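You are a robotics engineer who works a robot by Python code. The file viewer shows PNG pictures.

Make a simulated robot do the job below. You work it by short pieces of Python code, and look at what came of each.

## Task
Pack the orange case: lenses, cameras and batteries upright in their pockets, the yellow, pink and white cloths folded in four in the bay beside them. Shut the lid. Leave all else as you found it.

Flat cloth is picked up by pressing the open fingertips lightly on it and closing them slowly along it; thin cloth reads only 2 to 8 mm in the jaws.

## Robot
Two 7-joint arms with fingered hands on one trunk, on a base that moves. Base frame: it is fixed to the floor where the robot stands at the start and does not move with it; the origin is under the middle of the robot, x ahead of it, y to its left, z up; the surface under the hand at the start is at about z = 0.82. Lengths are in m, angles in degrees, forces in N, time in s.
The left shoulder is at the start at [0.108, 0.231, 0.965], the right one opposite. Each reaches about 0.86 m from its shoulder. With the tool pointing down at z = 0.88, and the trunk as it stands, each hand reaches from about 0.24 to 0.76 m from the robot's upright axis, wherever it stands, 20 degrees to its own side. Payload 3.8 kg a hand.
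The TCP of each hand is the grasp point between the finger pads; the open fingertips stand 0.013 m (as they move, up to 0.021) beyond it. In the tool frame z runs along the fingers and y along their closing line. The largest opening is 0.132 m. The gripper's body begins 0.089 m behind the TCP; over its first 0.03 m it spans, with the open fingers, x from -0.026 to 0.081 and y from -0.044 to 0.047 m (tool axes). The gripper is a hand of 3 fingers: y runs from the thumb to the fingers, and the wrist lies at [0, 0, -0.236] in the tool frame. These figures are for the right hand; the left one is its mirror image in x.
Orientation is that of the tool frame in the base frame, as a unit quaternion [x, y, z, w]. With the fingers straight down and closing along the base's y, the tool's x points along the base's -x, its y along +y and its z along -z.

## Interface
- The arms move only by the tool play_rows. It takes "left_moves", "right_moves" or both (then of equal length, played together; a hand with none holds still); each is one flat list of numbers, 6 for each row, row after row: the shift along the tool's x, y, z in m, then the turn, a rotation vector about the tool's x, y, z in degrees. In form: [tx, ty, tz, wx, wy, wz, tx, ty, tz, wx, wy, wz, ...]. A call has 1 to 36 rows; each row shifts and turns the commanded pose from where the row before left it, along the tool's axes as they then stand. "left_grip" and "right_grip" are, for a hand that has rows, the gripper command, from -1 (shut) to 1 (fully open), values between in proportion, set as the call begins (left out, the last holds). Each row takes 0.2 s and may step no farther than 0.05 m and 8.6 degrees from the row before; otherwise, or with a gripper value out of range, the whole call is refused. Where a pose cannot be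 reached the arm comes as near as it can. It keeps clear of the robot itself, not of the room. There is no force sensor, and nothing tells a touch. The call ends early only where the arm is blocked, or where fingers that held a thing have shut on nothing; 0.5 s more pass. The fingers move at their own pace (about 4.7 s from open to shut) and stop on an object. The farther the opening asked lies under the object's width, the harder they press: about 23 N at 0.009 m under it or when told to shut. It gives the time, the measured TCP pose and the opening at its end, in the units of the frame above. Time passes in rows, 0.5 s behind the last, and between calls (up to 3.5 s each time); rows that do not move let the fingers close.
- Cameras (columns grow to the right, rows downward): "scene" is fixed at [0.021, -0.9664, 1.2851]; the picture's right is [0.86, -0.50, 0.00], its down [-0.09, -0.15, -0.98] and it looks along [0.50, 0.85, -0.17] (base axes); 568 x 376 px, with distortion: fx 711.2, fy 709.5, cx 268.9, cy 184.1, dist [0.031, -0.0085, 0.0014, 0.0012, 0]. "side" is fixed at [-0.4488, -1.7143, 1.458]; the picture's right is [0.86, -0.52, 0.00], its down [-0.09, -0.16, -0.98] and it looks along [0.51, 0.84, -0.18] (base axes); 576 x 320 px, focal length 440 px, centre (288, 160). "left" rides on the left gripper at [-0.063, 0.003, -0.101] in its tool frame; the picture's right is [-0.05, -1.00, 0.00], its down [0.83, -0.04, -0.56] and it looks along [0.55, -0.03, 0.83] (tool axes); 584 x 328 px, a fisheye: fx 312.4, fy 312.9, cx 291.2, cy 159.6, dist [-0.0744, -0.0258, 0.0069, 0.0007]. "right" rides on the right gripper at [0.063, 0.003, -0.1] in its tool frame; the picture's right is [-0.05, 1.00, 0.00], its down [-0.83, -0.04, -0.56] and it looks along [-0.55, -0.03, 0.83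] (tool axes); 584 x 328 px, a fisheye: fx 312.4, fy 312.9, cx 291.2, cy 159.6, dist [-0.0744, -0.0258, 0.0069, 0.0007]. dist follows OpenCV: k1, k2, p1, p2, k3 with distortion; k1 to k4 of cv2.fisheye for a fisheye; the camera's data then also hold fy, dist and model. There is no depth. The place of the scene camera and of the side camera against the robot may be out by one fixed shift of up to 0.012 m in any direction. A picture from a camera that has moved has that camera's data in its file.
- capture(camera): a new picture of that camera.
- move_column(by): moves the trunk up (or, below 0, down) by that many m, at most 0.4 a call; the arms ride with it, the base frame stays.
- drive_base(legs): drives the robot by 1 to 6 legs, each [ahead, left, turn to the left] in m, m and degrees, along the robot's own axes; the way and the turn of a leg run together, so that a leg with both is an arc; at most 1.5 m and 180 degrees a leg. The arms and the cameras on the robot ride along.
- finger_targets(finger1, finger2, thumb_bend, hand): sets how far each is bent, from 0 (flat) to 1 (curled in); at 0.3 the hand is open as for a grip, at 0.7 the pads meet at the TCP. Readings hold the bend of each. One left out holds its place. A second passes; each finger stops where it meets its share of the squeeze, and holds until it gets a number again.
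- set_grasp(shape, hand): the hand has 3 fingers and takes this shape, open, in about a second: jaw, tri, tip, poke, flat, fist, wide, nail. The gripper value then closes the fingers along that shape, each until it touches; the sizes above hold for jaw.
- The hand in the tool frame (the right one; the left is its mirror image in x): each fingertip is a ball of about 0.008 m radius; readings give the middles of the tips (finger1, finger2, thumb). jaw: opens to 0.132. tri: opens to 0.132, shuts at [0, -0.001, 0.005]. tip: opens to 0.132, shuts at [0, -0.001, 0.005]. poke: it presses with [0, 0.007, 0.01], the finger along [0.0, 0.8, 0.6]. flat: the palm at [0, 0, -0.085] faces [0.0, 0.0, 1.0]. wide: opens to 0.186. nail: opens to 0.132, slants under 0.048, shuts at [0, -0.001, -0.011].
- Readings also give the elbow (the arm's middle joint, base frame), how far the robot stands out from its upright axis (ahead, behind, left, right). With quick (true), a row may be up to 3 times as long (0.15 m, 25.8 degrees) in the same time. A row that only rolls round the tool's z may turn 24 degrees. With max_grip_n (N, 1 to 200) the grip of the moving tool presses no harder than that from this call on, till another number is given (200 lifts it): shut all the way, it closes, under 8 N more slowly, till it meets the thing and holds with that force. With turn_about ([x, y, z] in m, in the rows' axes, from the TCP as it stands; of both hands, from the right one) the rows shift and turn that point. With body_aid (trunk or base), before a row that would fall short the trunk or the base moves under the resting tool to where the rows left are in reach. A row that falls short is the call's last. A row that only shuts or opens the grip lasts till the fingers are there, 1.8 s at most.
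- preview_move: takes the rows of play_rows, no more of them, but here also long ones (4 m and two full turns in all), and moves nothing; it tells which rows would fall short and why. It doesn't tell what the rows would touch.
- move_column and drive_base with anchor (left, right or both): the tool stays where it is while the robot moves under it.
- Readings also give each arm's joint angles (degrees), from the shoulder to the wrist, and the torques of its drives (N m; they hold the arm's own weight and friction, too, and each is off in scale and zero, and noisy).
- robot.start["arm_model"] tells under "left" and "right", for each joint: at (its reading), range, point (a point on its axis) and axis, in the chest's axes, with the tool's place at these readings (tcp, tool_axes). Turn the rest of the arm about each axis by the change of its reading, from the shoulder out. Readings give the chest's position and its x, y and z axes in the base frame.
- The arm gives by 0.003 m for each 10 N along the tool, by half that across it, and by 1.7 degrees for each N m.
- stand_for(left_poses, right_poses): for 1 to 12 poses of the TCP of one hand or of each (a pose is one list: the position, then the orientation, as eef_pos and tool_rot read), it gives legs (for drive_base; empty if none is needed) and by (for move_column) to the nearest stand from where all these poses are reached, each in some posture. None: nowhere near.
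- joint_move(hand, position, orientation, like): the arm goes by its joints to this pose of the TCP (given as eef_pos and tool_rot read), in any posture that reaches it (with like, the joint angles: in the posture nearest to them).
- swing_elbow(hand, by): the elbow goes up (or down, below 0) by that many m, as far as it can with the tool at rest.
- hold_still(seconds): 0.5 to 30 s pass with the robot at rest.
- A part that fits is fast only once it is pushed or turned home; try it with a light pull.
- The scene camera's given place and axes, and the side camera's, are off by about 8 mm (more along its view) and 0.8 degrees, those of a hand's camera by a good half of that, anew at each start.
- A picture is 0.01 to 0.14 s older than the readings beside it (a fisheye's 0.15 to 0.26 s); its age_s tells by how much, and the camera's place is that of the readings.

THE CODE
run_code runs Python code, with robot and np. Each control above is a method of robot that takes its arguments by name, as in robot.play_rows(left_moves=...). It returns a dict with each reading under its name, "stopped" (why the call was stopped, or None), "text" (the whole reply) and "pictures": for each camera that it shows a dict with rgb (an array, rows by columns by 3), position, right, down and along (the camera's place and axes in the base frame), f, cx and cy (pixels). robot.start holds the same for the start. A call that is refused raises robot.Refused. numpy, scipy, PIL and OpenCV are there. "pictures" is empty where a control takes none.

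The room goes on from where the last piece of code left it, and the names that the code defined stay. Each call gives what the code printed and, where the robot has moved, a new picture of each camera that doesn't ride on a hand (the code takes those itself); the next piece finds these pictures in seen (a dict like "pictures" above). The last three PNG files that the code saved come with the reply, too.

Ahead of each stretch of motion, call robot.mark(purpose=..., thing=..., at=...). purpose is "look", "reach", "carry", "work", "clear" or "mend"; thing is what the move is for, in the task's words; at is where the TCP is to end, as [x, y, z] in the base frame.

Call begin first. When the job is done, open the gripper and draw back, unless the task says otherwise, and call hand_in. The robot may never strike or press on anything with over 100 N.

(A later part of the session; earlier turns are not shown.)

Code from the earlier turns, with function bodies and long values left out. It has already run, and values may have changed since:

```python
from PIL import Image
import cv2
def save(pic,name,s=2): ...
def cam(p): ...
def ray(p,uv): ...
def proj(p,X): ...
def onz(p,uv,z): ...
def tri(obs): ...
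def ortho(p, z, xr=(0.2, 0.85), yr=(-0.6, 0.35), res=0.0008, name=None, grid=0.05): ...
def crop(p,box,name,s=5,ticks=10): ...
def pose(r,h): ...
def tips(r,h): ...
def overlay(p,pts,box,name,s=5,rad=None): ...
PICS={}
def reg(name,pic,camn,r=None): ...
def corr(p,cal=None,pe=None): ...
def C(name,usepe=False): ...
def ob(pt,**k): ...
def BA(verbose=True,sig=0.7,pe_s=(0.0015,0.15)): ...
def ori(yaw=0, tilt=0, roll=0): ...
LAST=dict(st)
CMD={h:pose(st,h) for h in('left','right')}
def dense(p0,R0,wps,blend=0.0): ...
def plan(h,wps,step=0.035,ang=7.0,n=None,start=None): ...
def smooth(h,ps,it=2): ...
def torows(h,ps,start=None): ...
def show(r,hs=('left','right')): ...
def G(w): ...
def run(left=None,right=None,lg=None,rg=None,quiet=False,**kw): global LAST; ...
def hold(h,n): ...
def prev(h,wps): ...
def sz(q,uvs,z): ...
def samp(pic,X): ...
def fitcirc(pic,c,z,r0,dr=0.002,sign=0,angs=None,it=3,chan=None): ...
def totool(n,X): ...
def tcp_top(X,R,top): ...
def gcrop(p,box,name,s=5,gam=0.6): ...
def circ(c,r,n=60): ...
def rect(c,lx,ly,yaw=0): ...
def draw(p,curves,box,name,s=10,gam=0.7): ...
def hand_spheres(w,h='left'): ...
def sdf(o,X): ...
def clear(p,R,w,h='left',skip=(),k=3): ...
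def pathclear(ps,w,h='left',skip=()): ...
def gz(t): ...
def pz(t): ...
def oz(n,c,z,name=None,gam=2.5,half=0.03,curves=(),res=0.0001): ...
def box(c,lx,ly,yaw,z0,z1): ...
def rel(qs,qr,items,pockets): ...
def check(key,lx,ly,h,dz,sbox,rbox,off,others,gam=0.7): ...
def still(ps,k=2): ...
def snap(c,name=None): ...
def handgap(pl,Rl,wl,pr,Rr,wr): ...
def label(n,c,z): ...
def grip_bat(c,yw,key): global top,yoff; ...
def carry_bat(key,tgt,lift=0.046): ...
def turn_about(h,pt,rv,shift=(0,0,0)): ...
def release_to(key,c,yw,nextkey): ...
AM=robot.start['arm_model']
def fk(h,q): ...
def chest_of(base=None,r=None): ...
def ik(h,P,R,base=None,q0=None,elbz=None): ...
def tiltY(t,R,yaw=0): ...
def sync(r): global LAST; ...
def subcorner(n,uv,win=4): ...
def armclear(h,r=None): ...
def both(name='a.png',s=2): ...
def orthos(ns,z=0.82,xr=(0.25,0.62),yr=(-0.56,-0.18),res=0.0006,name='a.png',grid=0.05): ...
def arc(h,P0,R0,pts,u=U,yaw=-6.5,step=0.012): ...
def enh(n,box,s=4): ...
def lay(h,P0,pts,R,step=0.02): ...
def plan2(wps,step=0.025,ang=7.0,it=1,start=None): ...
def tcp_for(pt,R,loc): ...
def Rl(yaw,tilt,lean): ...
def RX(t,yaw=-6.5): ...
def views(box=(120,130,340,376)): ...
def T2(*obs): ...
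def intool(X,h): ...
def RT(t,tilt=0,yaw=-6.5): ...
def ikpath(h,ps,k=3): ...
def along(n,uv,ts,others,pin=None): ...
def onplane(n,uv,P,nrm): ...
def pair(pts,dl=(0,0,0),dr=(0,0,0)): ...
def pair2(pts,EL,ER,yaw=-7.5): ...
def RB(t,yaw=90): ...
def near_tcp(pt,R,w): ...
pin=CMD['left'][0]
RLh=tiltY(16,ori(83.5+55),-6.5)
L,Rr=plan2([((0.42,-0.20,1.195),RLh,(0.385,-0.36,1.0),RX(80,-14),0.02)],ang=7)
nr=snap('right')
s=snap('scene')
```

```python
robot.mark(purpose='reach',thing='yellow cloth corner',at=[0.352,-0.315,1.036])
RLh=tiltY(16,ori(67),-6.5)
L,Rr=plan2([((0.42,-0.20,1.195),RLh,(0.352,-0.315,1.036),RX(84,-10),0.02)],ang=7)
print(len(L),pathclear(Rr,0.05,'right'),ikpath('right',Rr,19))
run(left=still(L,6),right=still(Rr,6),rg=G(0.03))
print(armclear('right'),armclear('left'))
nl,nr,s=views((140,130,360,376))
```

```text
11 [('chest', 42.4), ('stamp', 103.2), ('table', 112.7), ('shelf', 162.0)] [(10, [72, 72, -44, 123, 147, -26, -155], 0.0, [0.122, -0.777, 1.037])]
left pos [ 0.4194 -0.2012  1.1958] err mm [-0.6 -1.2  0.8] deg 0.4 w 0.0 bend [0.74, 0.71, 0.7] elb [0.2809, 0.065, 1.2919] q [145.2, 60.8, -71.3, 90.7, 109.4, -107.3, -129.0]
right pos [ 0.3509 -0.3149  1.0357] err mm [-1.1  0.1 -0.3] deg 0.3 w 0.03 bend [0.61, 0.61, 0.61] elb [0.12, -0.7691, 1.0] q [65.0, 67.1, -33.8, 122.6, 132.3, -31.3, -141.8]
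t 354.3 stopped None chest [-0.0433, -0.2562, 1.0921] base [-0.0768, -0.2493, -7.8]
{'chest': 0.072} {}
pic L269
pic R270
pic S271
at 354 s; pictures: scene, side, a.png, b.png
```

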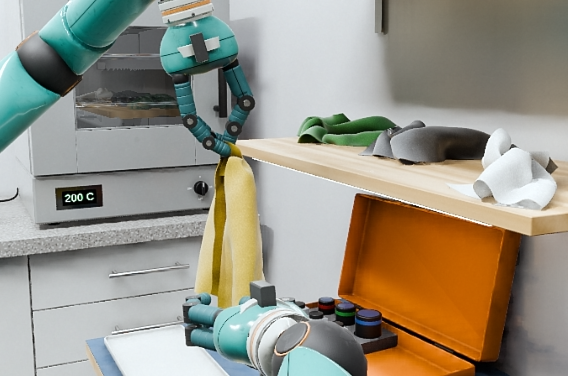

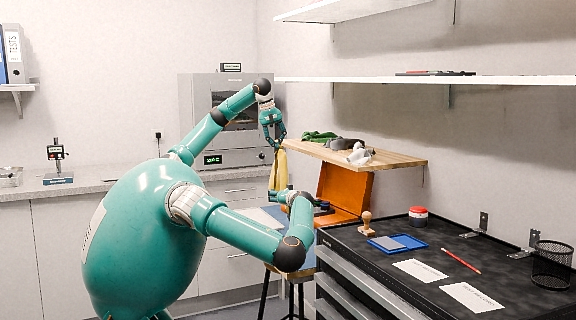

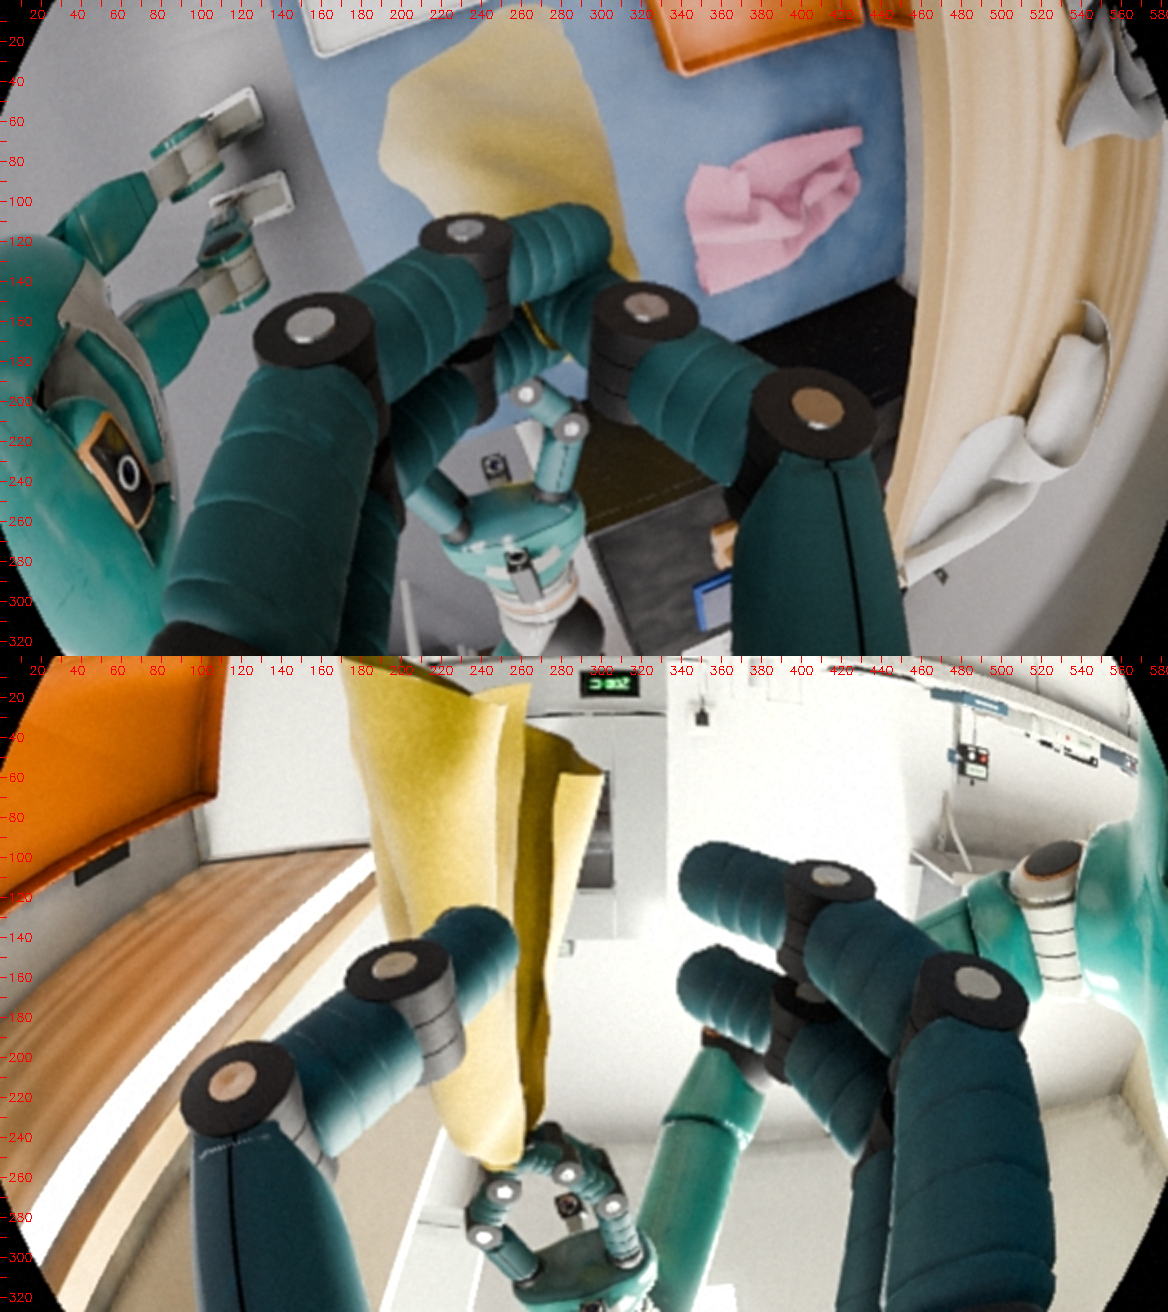

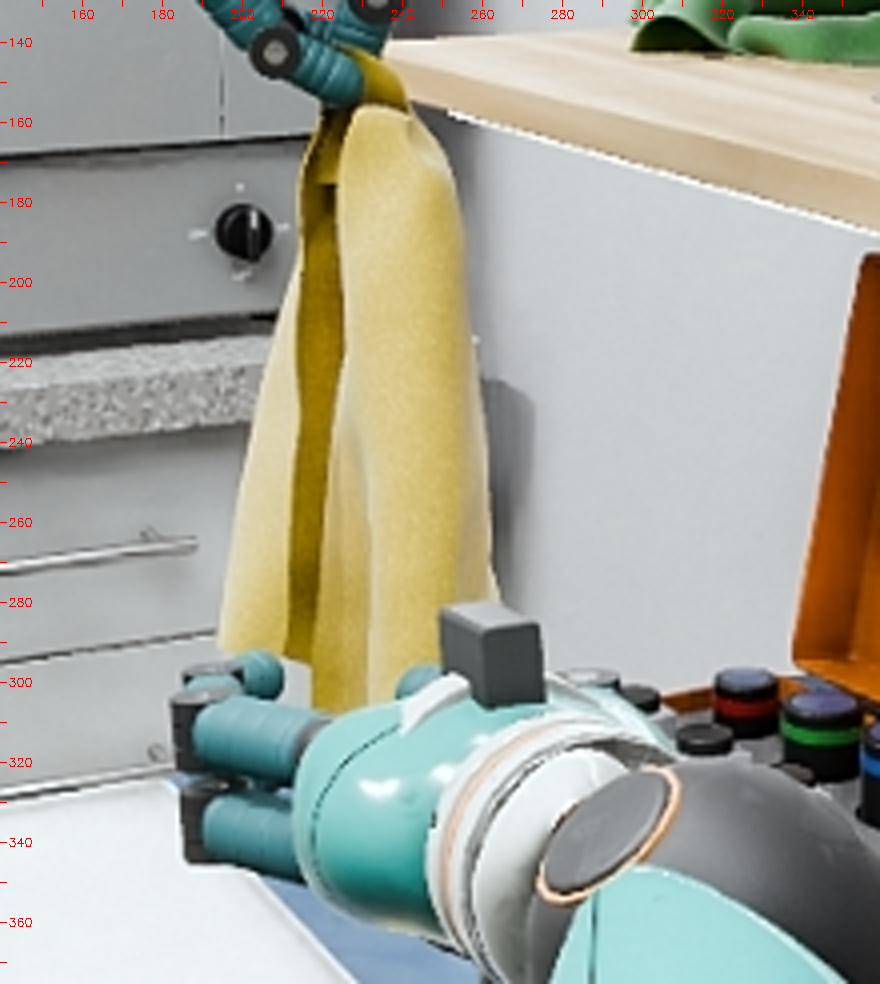

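```python
nr=snap('right');s=snap('scene')
Image.fromarray(np.hstack([enh(nr,(200,0,320,140),5),enh(s,(180,220,270,320),7)])).save('a.png')
c1=T2((s,(210.5,294)),(nr,(278.5,58)))
print('outer');T2((s,(194,291)),(nr,(301,57)))
print('C2');along(nr,[(264,13)],np.arange(0.15,0.23,0.01),[s])
print('lobe');along(nr,[(252,25)],np.arange(0.12,0.2,0.01),[s])
```

```text
pic R272
pic S273
[ 0.3797 -0.2251  1.0181] [0.0005, 0.0005]
outer
[ 0.3671 -0.2082  1.02  ] [0.0005, 0.0005]
C2
0.15 [ 0.3739 -0.2718  0.9873] [[225.0, 332.0]] 
0.16 [ 0.3765 -0.2622  0.9874] [[223.0, 329.0]] 
0.17 [ 0.3792 -0.2525  0.9874] [[221.0, 326.0]] 
0.18 [ 0.3818 -0.2429  0.9874] [[219.0, 323.0]] 
0.19 [ 0.3845 -0.2332  0.9875] [[217.0, 320.0]] 
0.2 [ 0.3871 -0.2236  0.9875] [[216.0, 317.0]] 
0.21 [ 0.3898 -0.214   0.9876] [[214.0, 315.0]] 
0.22 [ 0.3925 -0.2043  0.9876] [[212.0, 312.0]] 
0.23 [ 0.3951 -0.1947  0.9876] [[211.0, 309.0]] 
lobe
0.12 [ 0.3705 -0.3022  0.9916] [[235.0, 338.0]] 
0.13 [ 0.3735 -0.2927  0.992 ] [[233.0, 334.0]] 
0.14 [ 0.3766 -0.2832  0.9924] [[231.0, 330.0]] 
0.15 [ 0.3796 -0.2736  0.9928] [[230.0, 327.0]] 
0.16 [ 0.3826 -0.2641  0.9932] [[228.0, 324.0]] 
0.17 [ 0.3857 -0.2546  0.9937] [[227.0, 320.0]] 
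0.18 [ 0.3887 -0.2451  0.9941] [[225.0, 317.0]] 
0.19 [ 0.3918 -0.2356  0.9945] [[224.0, 314.0]] 
0.2 [ 0.3948 -0.226   0.9949] [[222.0, 311.0]]
at 354 s; pictures: a.png
```

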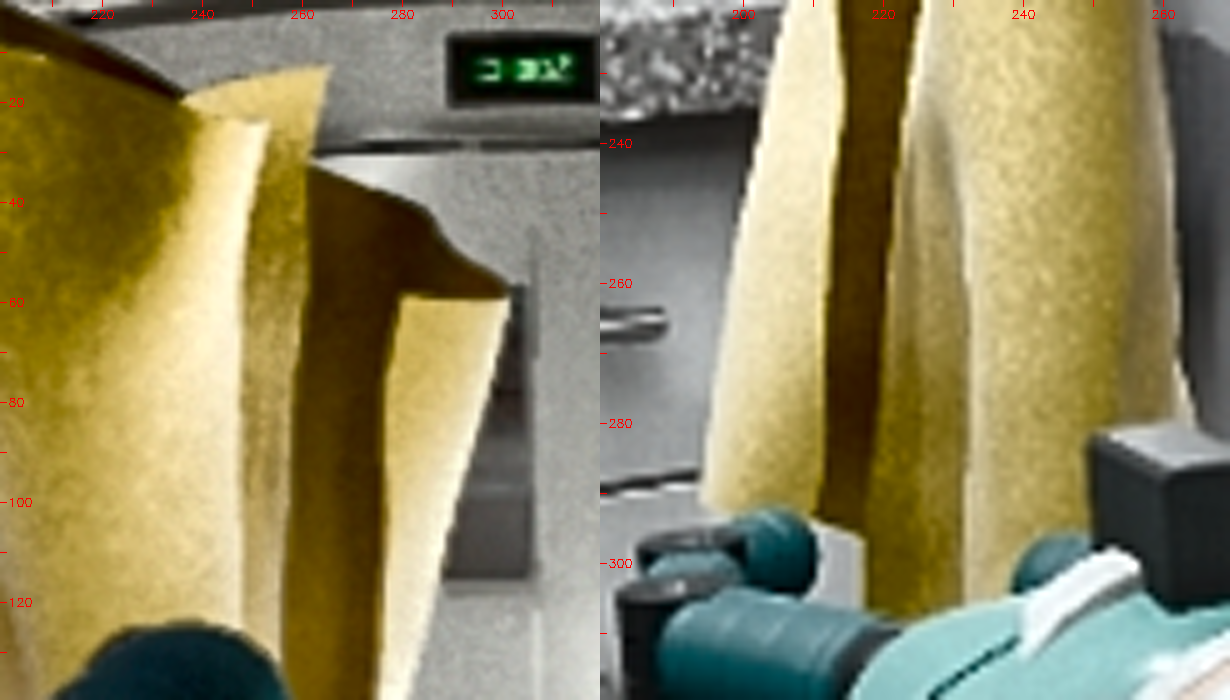

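```python
RLh=tiltY(16,ori(89),-6.5); RG=RX(85,-13)
def thumb_tcp(pt,R,w): return tcp_for(pt,R,[0,-(w/2+0.008),0.004])
pr=thumb_tcp((0.398,-0.295,1.034),RG,0.03); print(pr)
L,Rr=plan2([((0.42,-0.20,1.195),RLh,pr,RG,0.008)],ang=5)
run(left=still(L,5),right=still(Rr,5))
print(tips(LAST,'right'))
nl,nr,s=views((140,130,360,376))
```

```text
[ 0.3747 -0.2937  1.0343]
left pos [ 0.4195 -0.201   1.1954] err mm [-0.5 -1.   0.4] deg 0.1 w 0.0 bend [0.74, 0.71, 0.7] elb [0.2768, 0.0661, 1.2969] q [146.6, 61.2, -73.7, 91.0, 110.3, -105.9, -107.6]
right pos [ 0.3734 -0.2933  1.0345] err mm [-1.3  0.4  0.2] deg 0.5 w 0.03 bend [0.61, 0.61, 0.61] elb [0.1409, -0.7539, 0.9971] q [69.1, 63.6, -38.7, 120.5, 127.0, -26.3, -138.1]
t 356.4 stopped None chest [-0.0434, -0.2562, 1.0925] base [-0.0768, -0.2493, -7.8]
[[ 0.3527 -0.2848  1.0221]
 [ 0.3521 -0.2822  1.0463]
 [ 0.3972 -0.2948  1.0349]]
pic L274
pic R275
pic S276
at 357 s; pictures: scene, side, a.png, b.png
```

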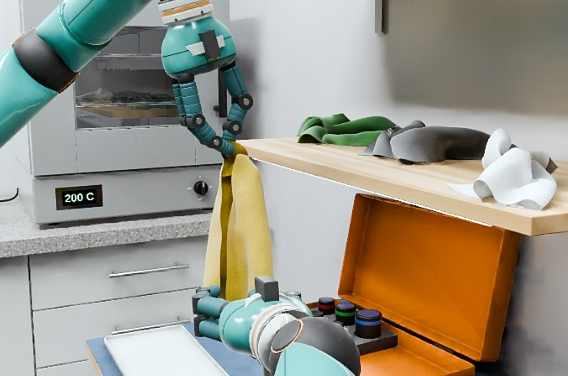

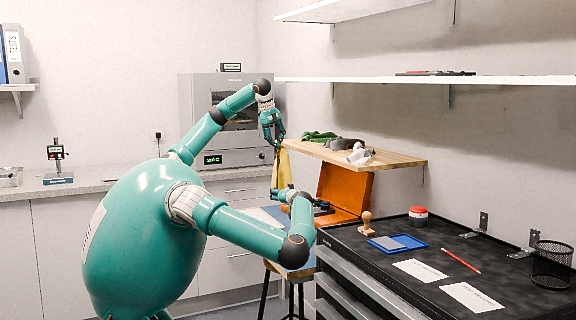

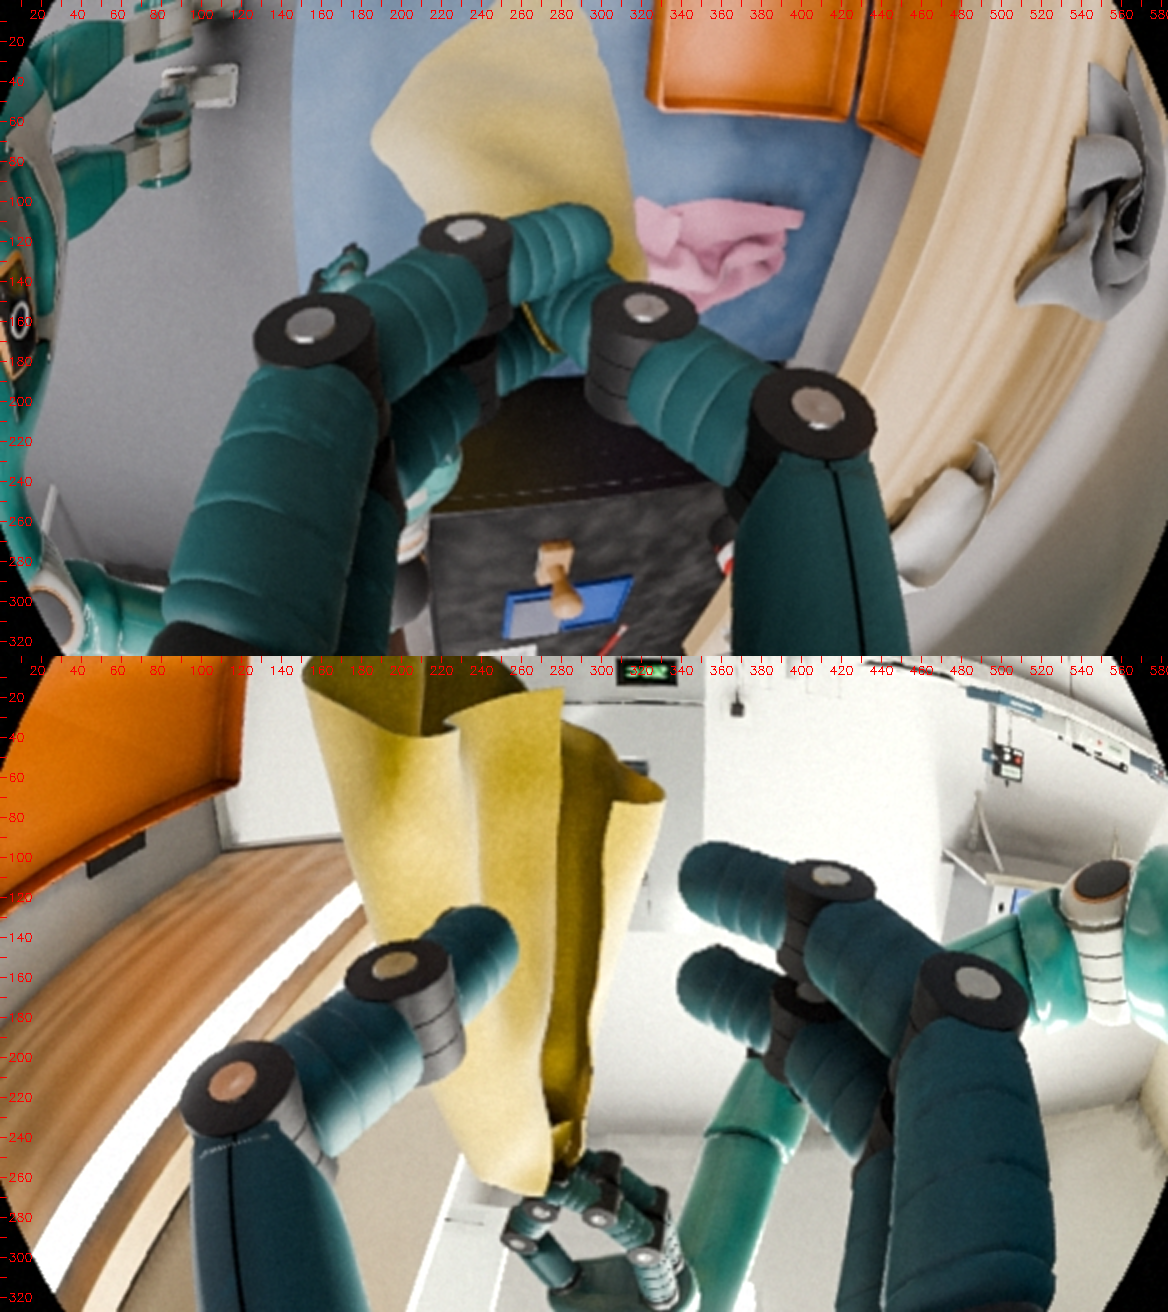

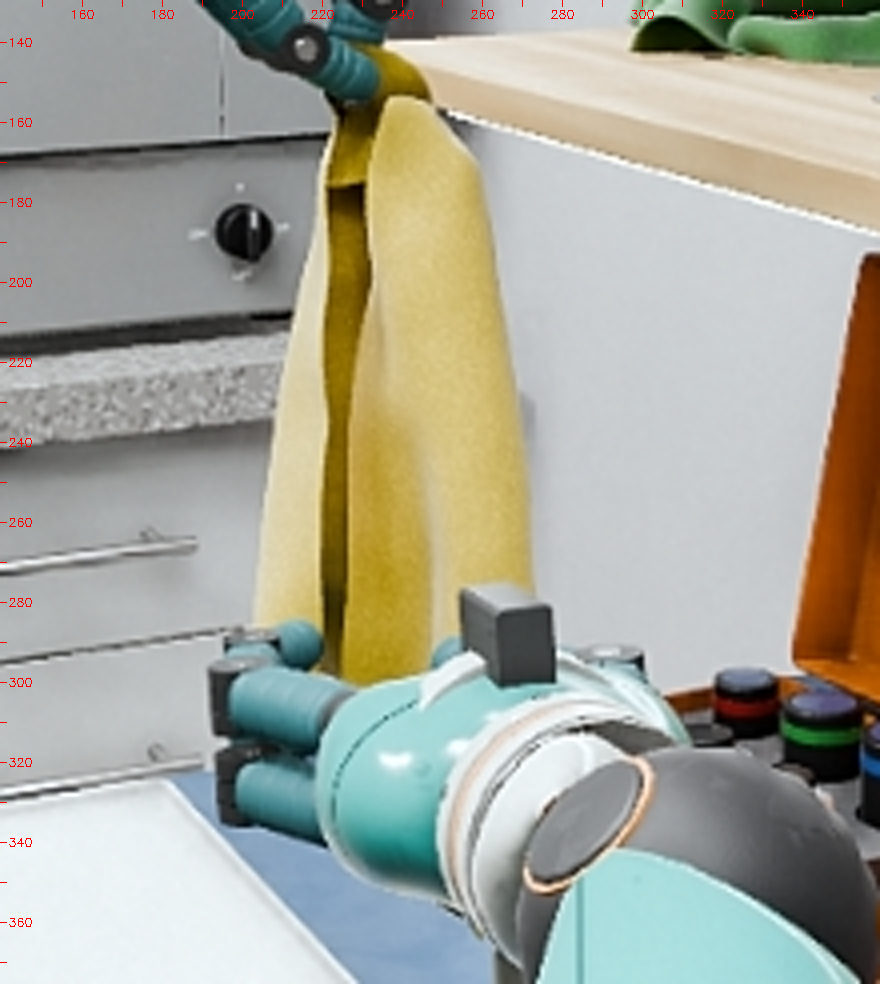

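```python
def edge_tri(n1,uv1,n2,pts2,ts):
    """point uv1 in n1 against polyline pts2 in n2"""
    o,d=ray(C(n1),[uv1]); P=np.array(pts2,float); best=None
    for t in ts:
        X=o+d[0]*t; q=np.ravel(proj(C(n2),X))
        dm=1e9
        for a,b in zip(P[:-1],P[1:]):
            s_=np.clip((q-a)@(b-a)/((b-a)@(b-a)),0,1); dm=min(dm,np.linalg.norm(q-a-s_*(b-a)))
        if best is None or dm<best[0]: best=(dm,X,q)
    print(uv1,best[1].round(4),'px',round(best[0],1),best[2].round(0)); return best[1]
ts=np.arange(0.1,0.3,0.001)
for uv in [(305,73),(301,100)]: edge_tri(nr,uv,s,[(221.5,240),(220,270),(220.5,300)],ts)
for uv in [(280,15),(279,60),(278,100)]: edge_tri(nr,uv,s,[(227,240),(226,280),(225,300),(224.5,320)],ts)
edge_tri(nr,(331,70),s,[(205,265),(203,285),(202.5,295)],ts)
edge_tri(nr,(232,80),s,[(245,245),(248,280),(248,310)],ts)
```

```text
(305, 73) [ 0.3802 -0.2498  1.0178] px 0.5 [220. 300.]
(301, 100) [ 0.384  -0.2436  1.0338] px 0.0 [220. 285.]
(280, 15) [ 0.3964 -0.229   0.9896] px 0.1 [225. 316.]
(279, 60) [ 0.3992 -0.2266  1.0158] px 0.1 [225. 294.]
(278, 100) [ 0.4017 -0.2253  1.0404] px 0.1 [226. 273.]
(331, 70) [ 0.3704 -0.2244  1.0219] px 0.1 [203. 292.]
(232, 80) [ 0.4224 -0.2413  1.0234] px 0.0 [248. 287.]
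at 357 s; pictures: none, as the robot has not moved
```

```python
robot.mark(purpose='reach',thing='yellow cloth corner',at=[0.368,-0.226,1.033])
ps=smooth('right',plan('right',[(thumb_tcp((0.395,-0.25,1.033),RG,0.03),RG,0.016),(thumb_tcp((0.391,-0.227,1.033),RG,0.03),RG,0.008)]),1)
run(right=still(ps,3))
print(tips(LAST,'right'))
nl,nr,s=views((140,130,360,376))
```

```text
right pos [ 0.3666 -0.2257  1.0328] err mm [-1.1  0.  -0.5] deg 0.3 w 0.03 bend [0.61, 0.61, 0.61] elb [0.1899, -0.7262, 1.033] q [84.7, 60.6, -57.5, 122.4, 113.7, -12.0, -122.8]
t 358.8 stopped None chest [-0.0433, -0.2562, 1.0919] base [-0.0768, -0.2493, -7.8]
[[ 0.3459 -0.2172  1.0204]
 [ 0.3453 -0.2146  1.0447]
 [ 0.3903 -0.2272  1.0332]]
pic L277
pic R278
pic S279
at 359 s; pictures: scene, side, a.png, b.png
```

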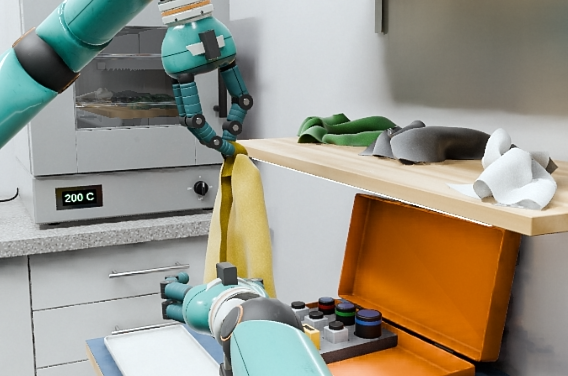

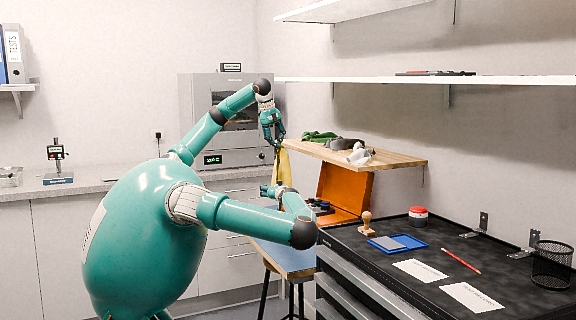

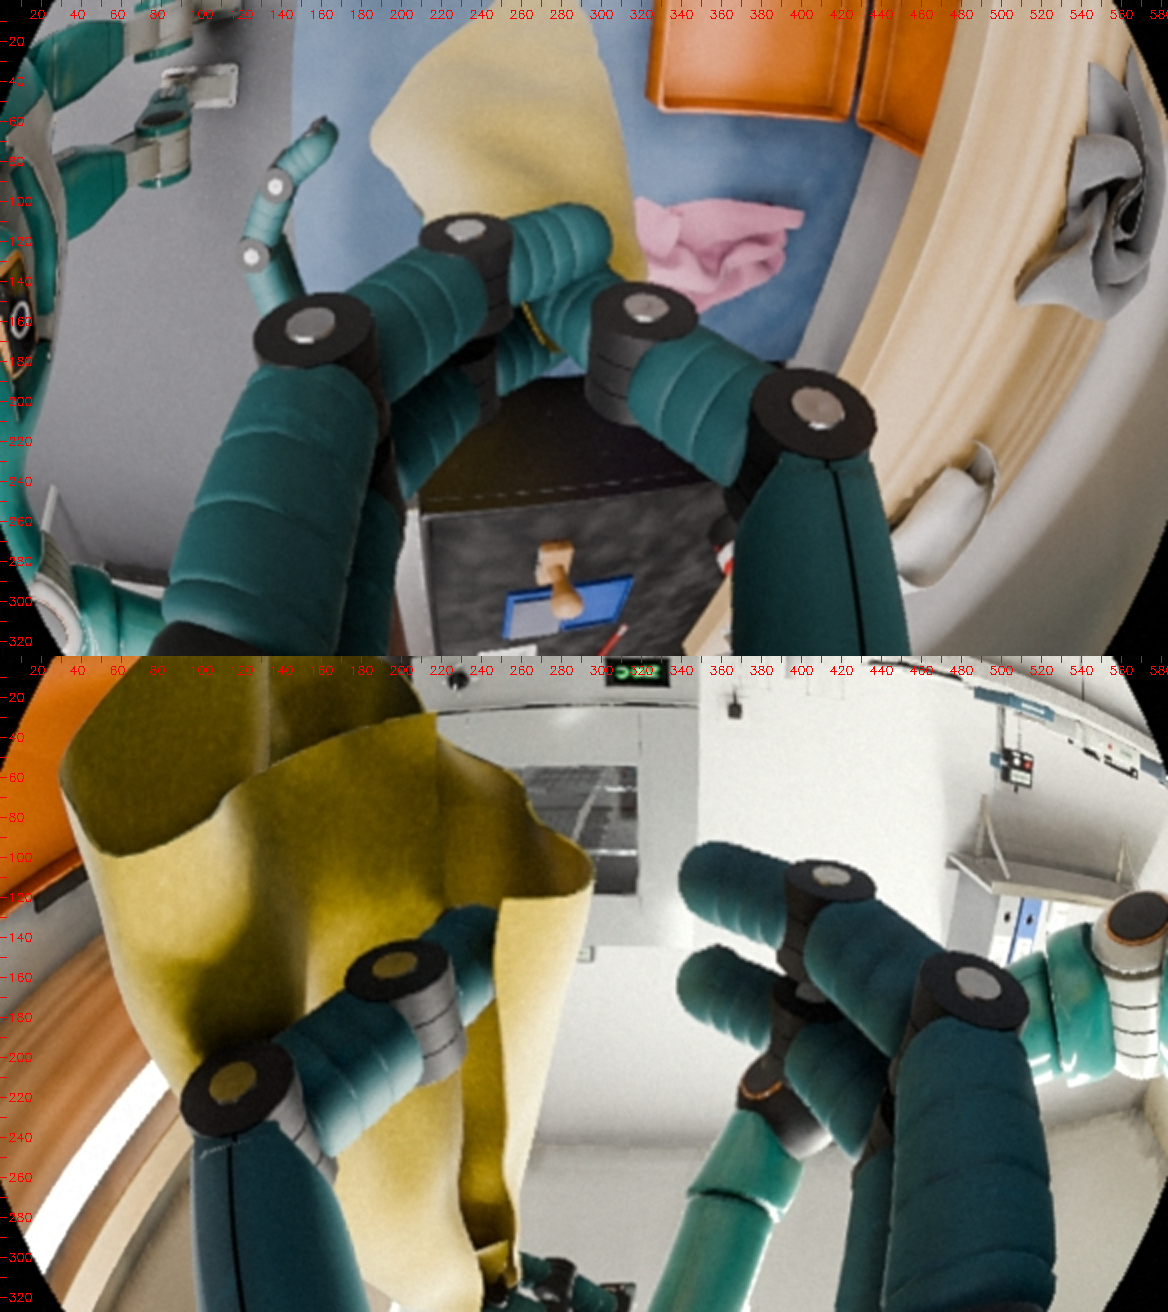

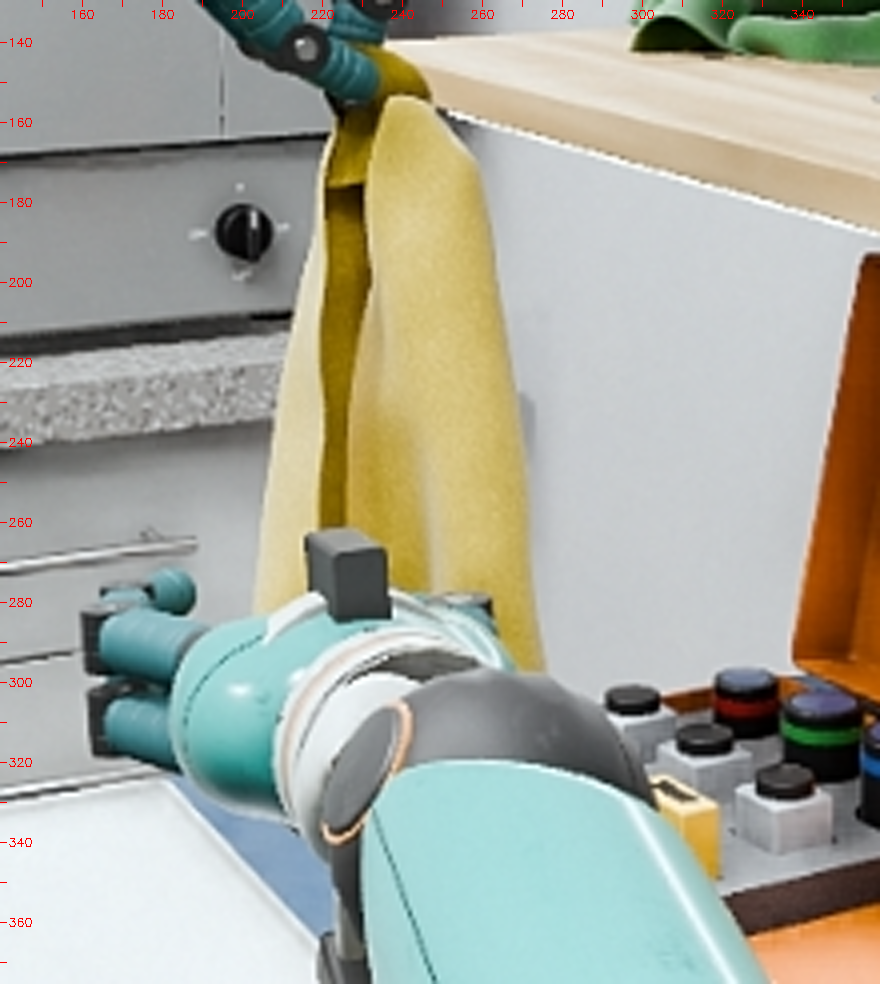

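```python
c1=T2(('R275',(305,73)),('R278',(249,121))); print(intool(c1,'right'))
cc=T2(('R275',(331,70)),('R278',(296,112))); print(intool(cc,'right'))
robot.mark(purpose='reach',thing='yellow cloth corner',at=[0.374,-0.225,1.033])
ps=plan('right',[((0.374,-0.225,1.0335),RG)],n=5)
run(right=still(ps,3),rg=-1)
nl,nr,s=views((140,130,360,376))
```

```text
[ 0.3844 -0.2293  1.0225] [0.0004, 0.0004]
[ 0.0103 -0.0182  0.0013]
[ 0.3717 -0.2115  1.025 ] [0.0001, 0.0001]
[ 0.0065 -0.0019  0.0156]
right pos [ 0.3726 -0.2247  1.0329] err mm [-1.4  0.3 -0.6] deg 0.3 w 0.0 bend [0.73, 0.71, 0.7] elb [0.192, -0.723, 1.0279] q [84.0, 59.5, -56.3, 121.0, 114.2, -13.4, -123.8]
t 360.9 stopped None chest [-0.0433, -0.2563, 1.0919] base [-0.0768, -0.2493, -7.8]
pic L280
pic R281
pic S282
at 361 s; pictures: scene, side, a.png, b.png
```

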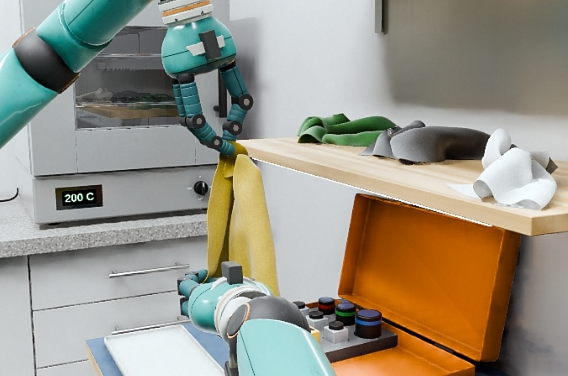

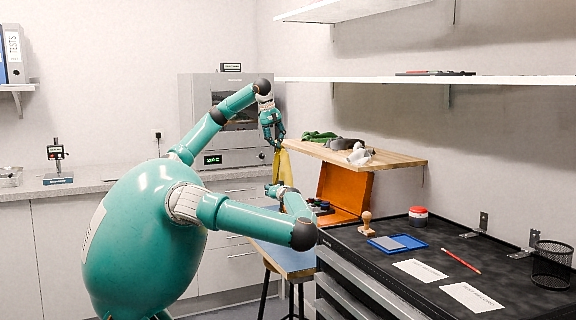

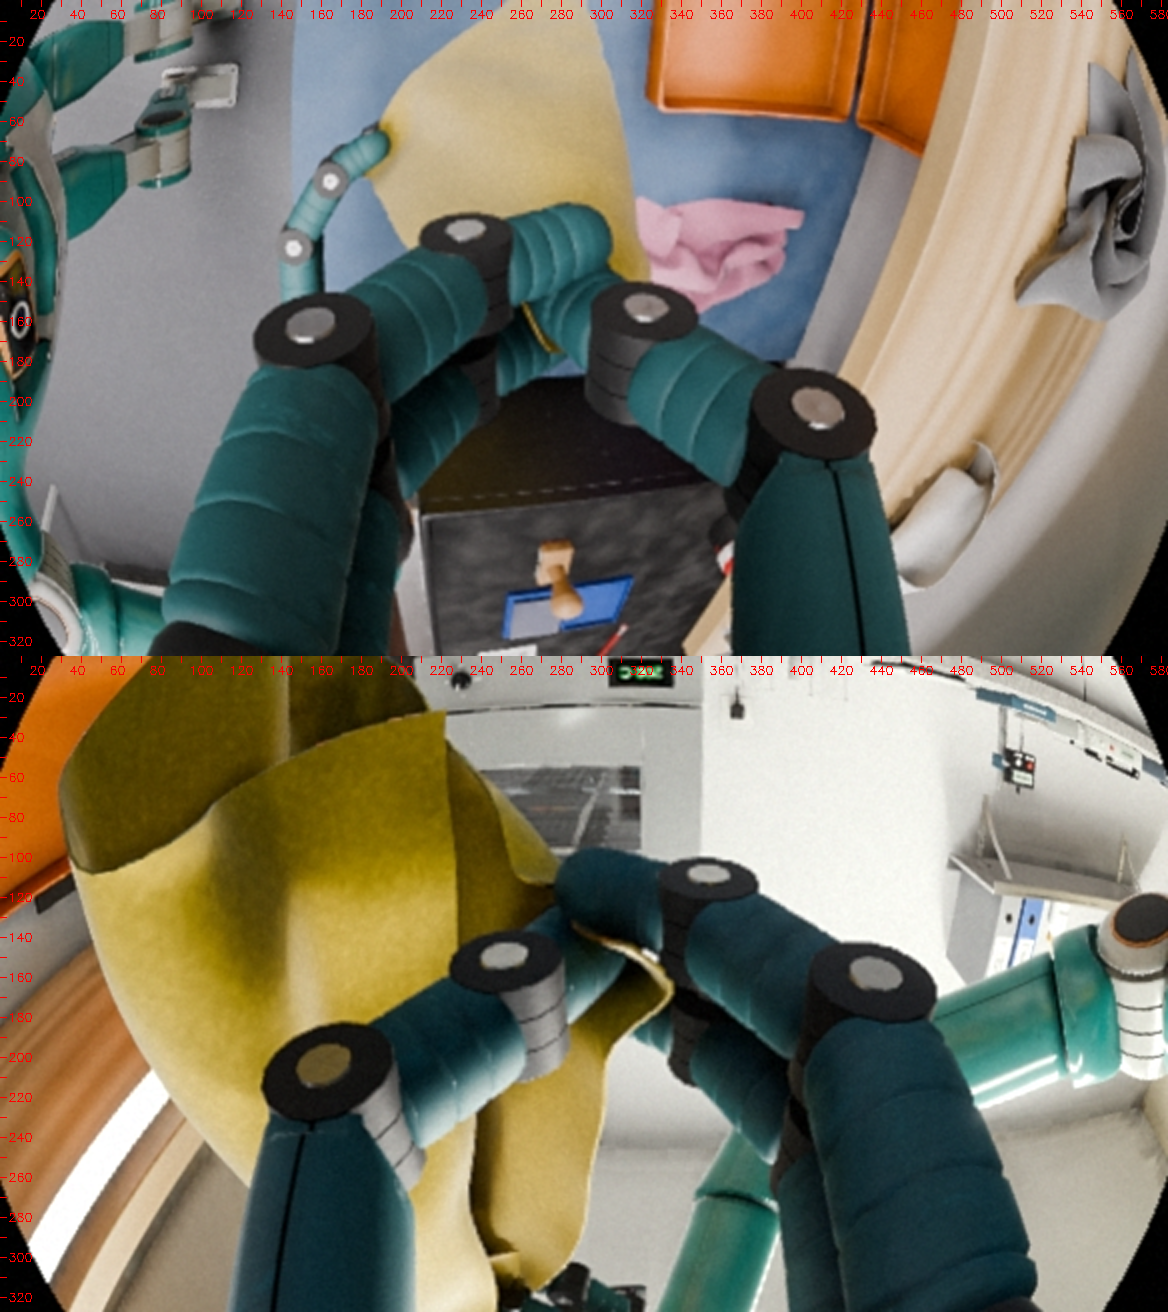

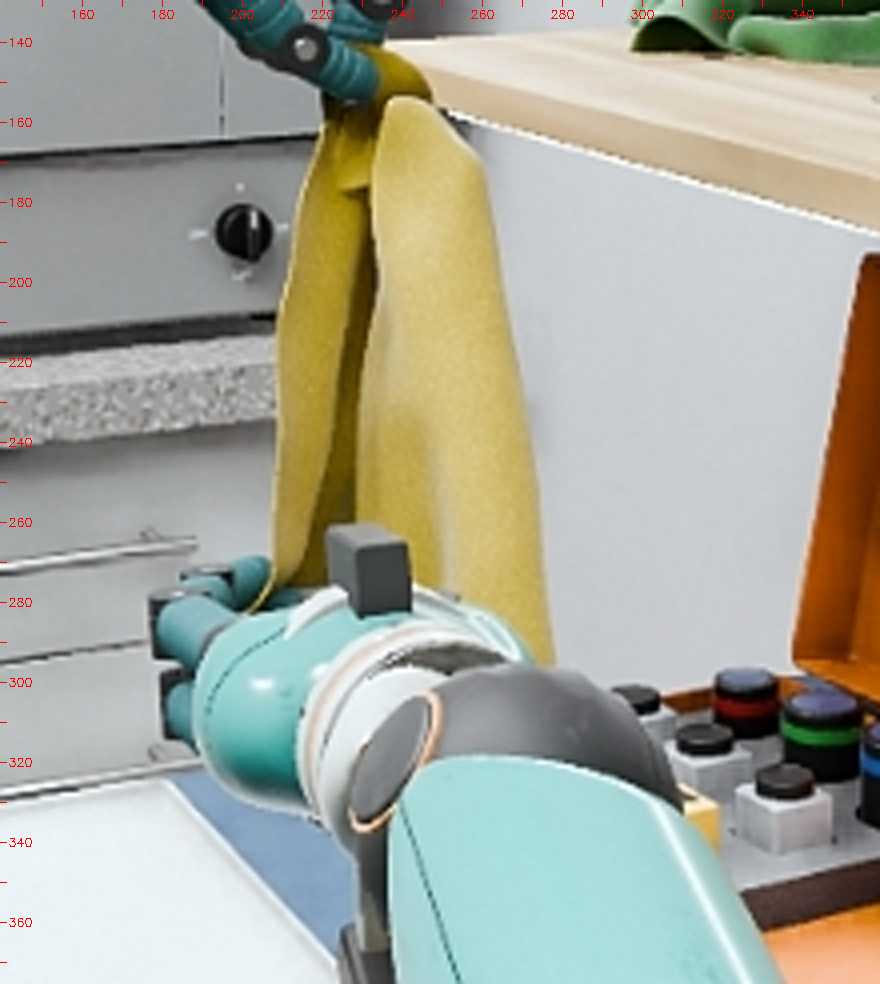

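```python
print(np.array(AM['left']['range']).tolist())
for k in ['R183','R186','R189','R192','R195','R198','R204','R211','R217','R220']:
    r=PICS[k]['r']; print(k,np.round(r['left_eef_pos'],3),pose(r,'left')[1].apply([0,0,1]).round(2),r['left_joint angles'],np.round(r['left_elbow'],2),'| R',pose(r,'right')[1].apply([0,1,0]).round(2),r['right_joint angles'])
ks=[k for k in PICS if k[0]=='S' and 183<int(k[1:])<200]; print(ks)
Image.fromarray(np.hstack([crop(PICS[k],(150,100,420,376),None,2) for k in ks[:4]])).save('a.png')
```

```text
[[-66.0, 170.0], [-23.0, 147.0], [-147.0, 147.0], [2.0, 144.0], [-164.0, 164.0], [-115.0, 115.0], [-172.0, 172.0]]
R183 [ 0.429 -0.25   1.05 ] [-0.11 -0.95 -0.31] [101.1, 82.3, -72.7, 105.8, -14.3, 42.9, 12.8] [0.26 0.2  1.14] | R [-0.92  0.1  -0.38] [155.0, 50.7, -86.5, 84.1, 112.4, -89.6, -114.9]
R186 [ 0.43  -0.184  1.   ] [-0.11 -0.97 -0.21] [84.7, 87.1, -67.6, 103.3, -3.8, 50.2, -6.0] [0.23 0.23 1.11] | R [-0.92  0.1  -0.38] [155.0, 50.8, -86.5, 84.1, 112.4, -89.7, -114.9]
R189 [ 0.43  -0.185  1.   ] [-0.11 -0.97 -0.21] [86.1, 87.4, -69.0, 103.4, -3.1, 50.2, -6.5] [0.23 0.23 1.12] | R [-0.89  0.18 -0.41] [159.9, 30.7, -99.9, 66.4, 104.8, -111.6, -113.6]
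R192 [ 0.4   -0.337  1.01 ] [ 0.61 -0.79 -0.11] [77.0, 59.9, -57.2, 141.1, -0.2, -52.0, -15.1] [0.29 0.14 1.  ] | R [-0.7   0.54 -0.48] [158.1, 30.7, -105.6, 57.1, 106.6, -115.3, -99.9]
R195 [ 0.444 -0.386  1.008] [ 0.86 -0.5  -0.07] [82.2, 34.5, -61.8, 128.1, -14.0, -83.1, -16.7] [0.32 0.01 0.95] | R [-0.7   0.54 -0.48] [158.2, 30.9, -105.6, 57.4, 106.6, -115.3, -99.8]
R198 [ 0.462 -0.419  1.008] [ 0.86 -0.5  -0.07] [84.5, 30.0, -61.7, 120.2, -13.7, -80.1, -16.7] [ 0.33 -0.02  0.95] | R [-0.7   0.54 -0.48] [158.2, 30.9, -105.6, 57.4, 106.6, -115.3, -99.8]
R204 [ 0.475 -0.42   1.007] [ 0.99 -0.11 -0.07] [88.8, 13.7, -63.2, 104.5, -24.2, -103.7, -15.9] [ 0.31 -0.11  0.95] | R [-0.7   0.54 -0.48] [158.0, 30.8, -105.6, 57.4, 106.6, -115.2, -99.7]
R211 [ 0.414 -0.39   1.009] [ 0.55 -0.82 -0.14] [70.9, 43.6, -45.3, 131.4, 13.3, -51.3, -38.6] [0.29 0.08 0.93] | R [-0.86  0.31 -0.41] [159.2, 39.4, -100.7, 72.3, 105.7, -111.5, -108.7]
R217 [ 0.4   -0.31   1.066] [ 0.23 -0.79 -0.58] [99.0, 71.3, -48.0, 124.1, 91.2, -50.5, -75.1] [0.3  0.16 1.12] | R [-0.94  0.24 -0.24] [157.3, 53.9, -95.6, 86.0, 114.2, -104.3, -112.2]
R220 [ 0.349 -0.24   1.111] [-0.01 -0.08 -1.  ] [129.7, 56.7, -59.9, 100.9, 117.4, -105.4, -97.6] [0.32 0.05 1.23] | R [-0.99  0.11  0.  ] [149.0, 71.5, -90.0, 104.6, 128.0, -93.0, -116.6]
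['S184', 'S187', 'S190', 'S193', 'S196', 'S199']
at 361 s; pictures: none, as the robot has not moved
```

```python
pL0,RL0=CMD['left'];pR0,RR0=CMD['right']
wps=[((0.42,-0.215,1.17),RT(-18,18,-3),(0.385,-0.31,1.07),RT(58,6,-11),0.022),
     ((0.415,-0.235,1.11),RT(-42,14,6),(0.405,-0.375,1.125),RT(24,10,-9),0.022),
     ((0.41,-0.27,1.06),RT(-62,8,16),(0.42,-0.40,1.17),RT(-8,10,-6.5),0.022)]
L,Rr=plan2(wps,ang=7.5)
print(len(L),[round(float(np.linalg.norm(a[0]-b[0])),3) for a,b in zip(L,Rr)])
print(min(handgap(*a,0,*b,0) for a,b in zip(L,Rr)),pathclear(L,0,'left'),pathclear(Rr,0,'right'))
print(ikpath('left',L,4));print(ikpath('right',Rr,4))
print(robot.preview_move(left_moves=torows('left',L),right_moves=torows('right',Rr))['text'][:400])
```

```text
15 [0.16, 0.153, 0.147, 0.143, 0.139, 0.133, 0.128, 0.127, 0.132, 0.138, 0.142, 0.146, 0.152, 0.16, 0.171]
0.08494631069973033 [('shelf', 114.9), ('upper', 183.7), ('tray', 197.5), ('table', 209.5)] [('shelf', 102.1), ('chest', 118.0), ('upper', 142.4), ('table', 151.7)]
[(3, [140, 69, -69, 100, 112, -92, -109], 0.0, [0.275, 0.111, 1.269]), (7, [129, 79, -66, 112, 113, -71, -106], 0.0, [0.261, 0.164, 1.228]), (11, [117, 86, -67, 123, 108, -45, -100], 0.0, [0.243, 0.2, 1.194]), (14, [108, 87, -69, 130, 91, -27, -84], 0.0, [0.241, 0.209, 1.17])]
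[(3, [97, 70, -53, 118, 115, -39, -115], 0.0, [0.175, -0.746, 1.109]), (7, [117, 69, -57, 107, 115, -70, -111], 0.0, [0.188, -0.72, 1.186]), (11, [135, 58, -66, 90, 111, -97, -112], 0.0, [0.213, -0.653, 1.25]), (14, [144, 47, -74, 77, 106, -113, -118], 0.0, [0.224, -0.588, 1.285])]
every row is in reach
left fingertips at the last pose, as now bent (base frame): [[0.411, -0.268, 1.049], [0.408, -0.284, 1.067], [0.412, -0.273, 1.06]]
right fingertips at the last pose, as now bent (base frame): [[0.419, -0.412, 1.168], [0.418, -0.388, 1.162], [0.423, -0.401, 1.167]]
at 364 s; pictures: scene, side
```

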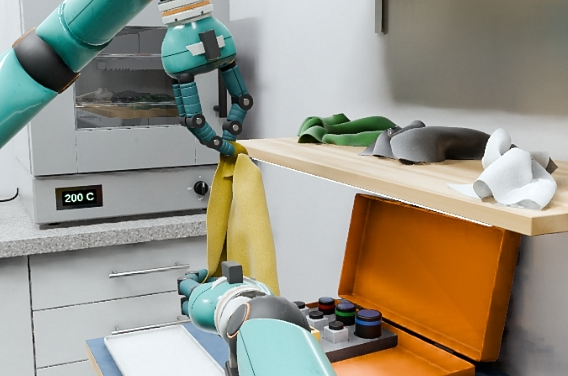

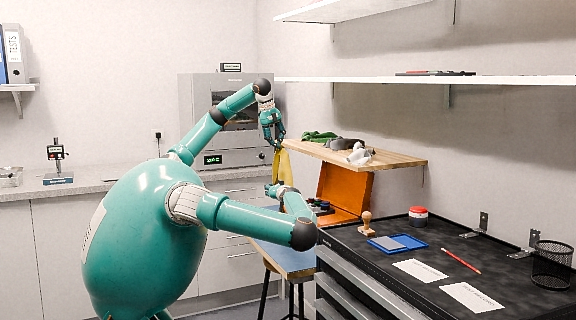

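```python
robot.mark(purpose='work',thing='yellow cloth',at=[0.42,-0.40,1.17])
wps[-1]=((0.412,-0.285,1.06),RT(-62,8,12),(0.42,-0.40,1.17),RT(-8,10,-6.5),0.022)
L,Rr=plan2(wps,ang=7.5)
run(left=L,right=Rr,quiet=True)
robot.mark(purpose='reach',thing='yellow cloth corner',at=[0.41,-0.24,0.995])
ps=hold('left',2)+smooth('left',plan('left',[((0.412,-0.265,1.04),RT(-68,5,10),0.012),((0.41,-0.24,0.995),RT(-78,0,8),0.015)]))
print(pathclear(ps,0.04,'left'),ikpath('left',ps,20))
run(left=still(ps,4),lg=G(0.032))
nl,nr,s=views((200,130,420,376))
```

```text
[('tray', 97.4), ('table', 109.4), ('shelf', 114.5), ('wallF', 185.9)] [(8, [58, 79, -33, 122, 134, -25, -145], 0.0, [0.211, 0.237, 1.034])]
left pos [ 0.4094 -0.2411  0.9957] err mm [-0.6 -1.1  0.7] deg 0.3 w 0.0338 bend [0.6, 0.6, 0.6] elb [0.2132, 0.2382, 1.045] q [60.2, 80.3, -36.8, 122.2, 138.2, -23.1, -147.8]
t 371.7 stopped None chest [-0.0435, -0.2562, 1.0926] base [-0.0768, -0.2493, -7.8]
pic L283
pic R284
pic S285
at 372 s; pictures: scene, side, a.png, b.png
```

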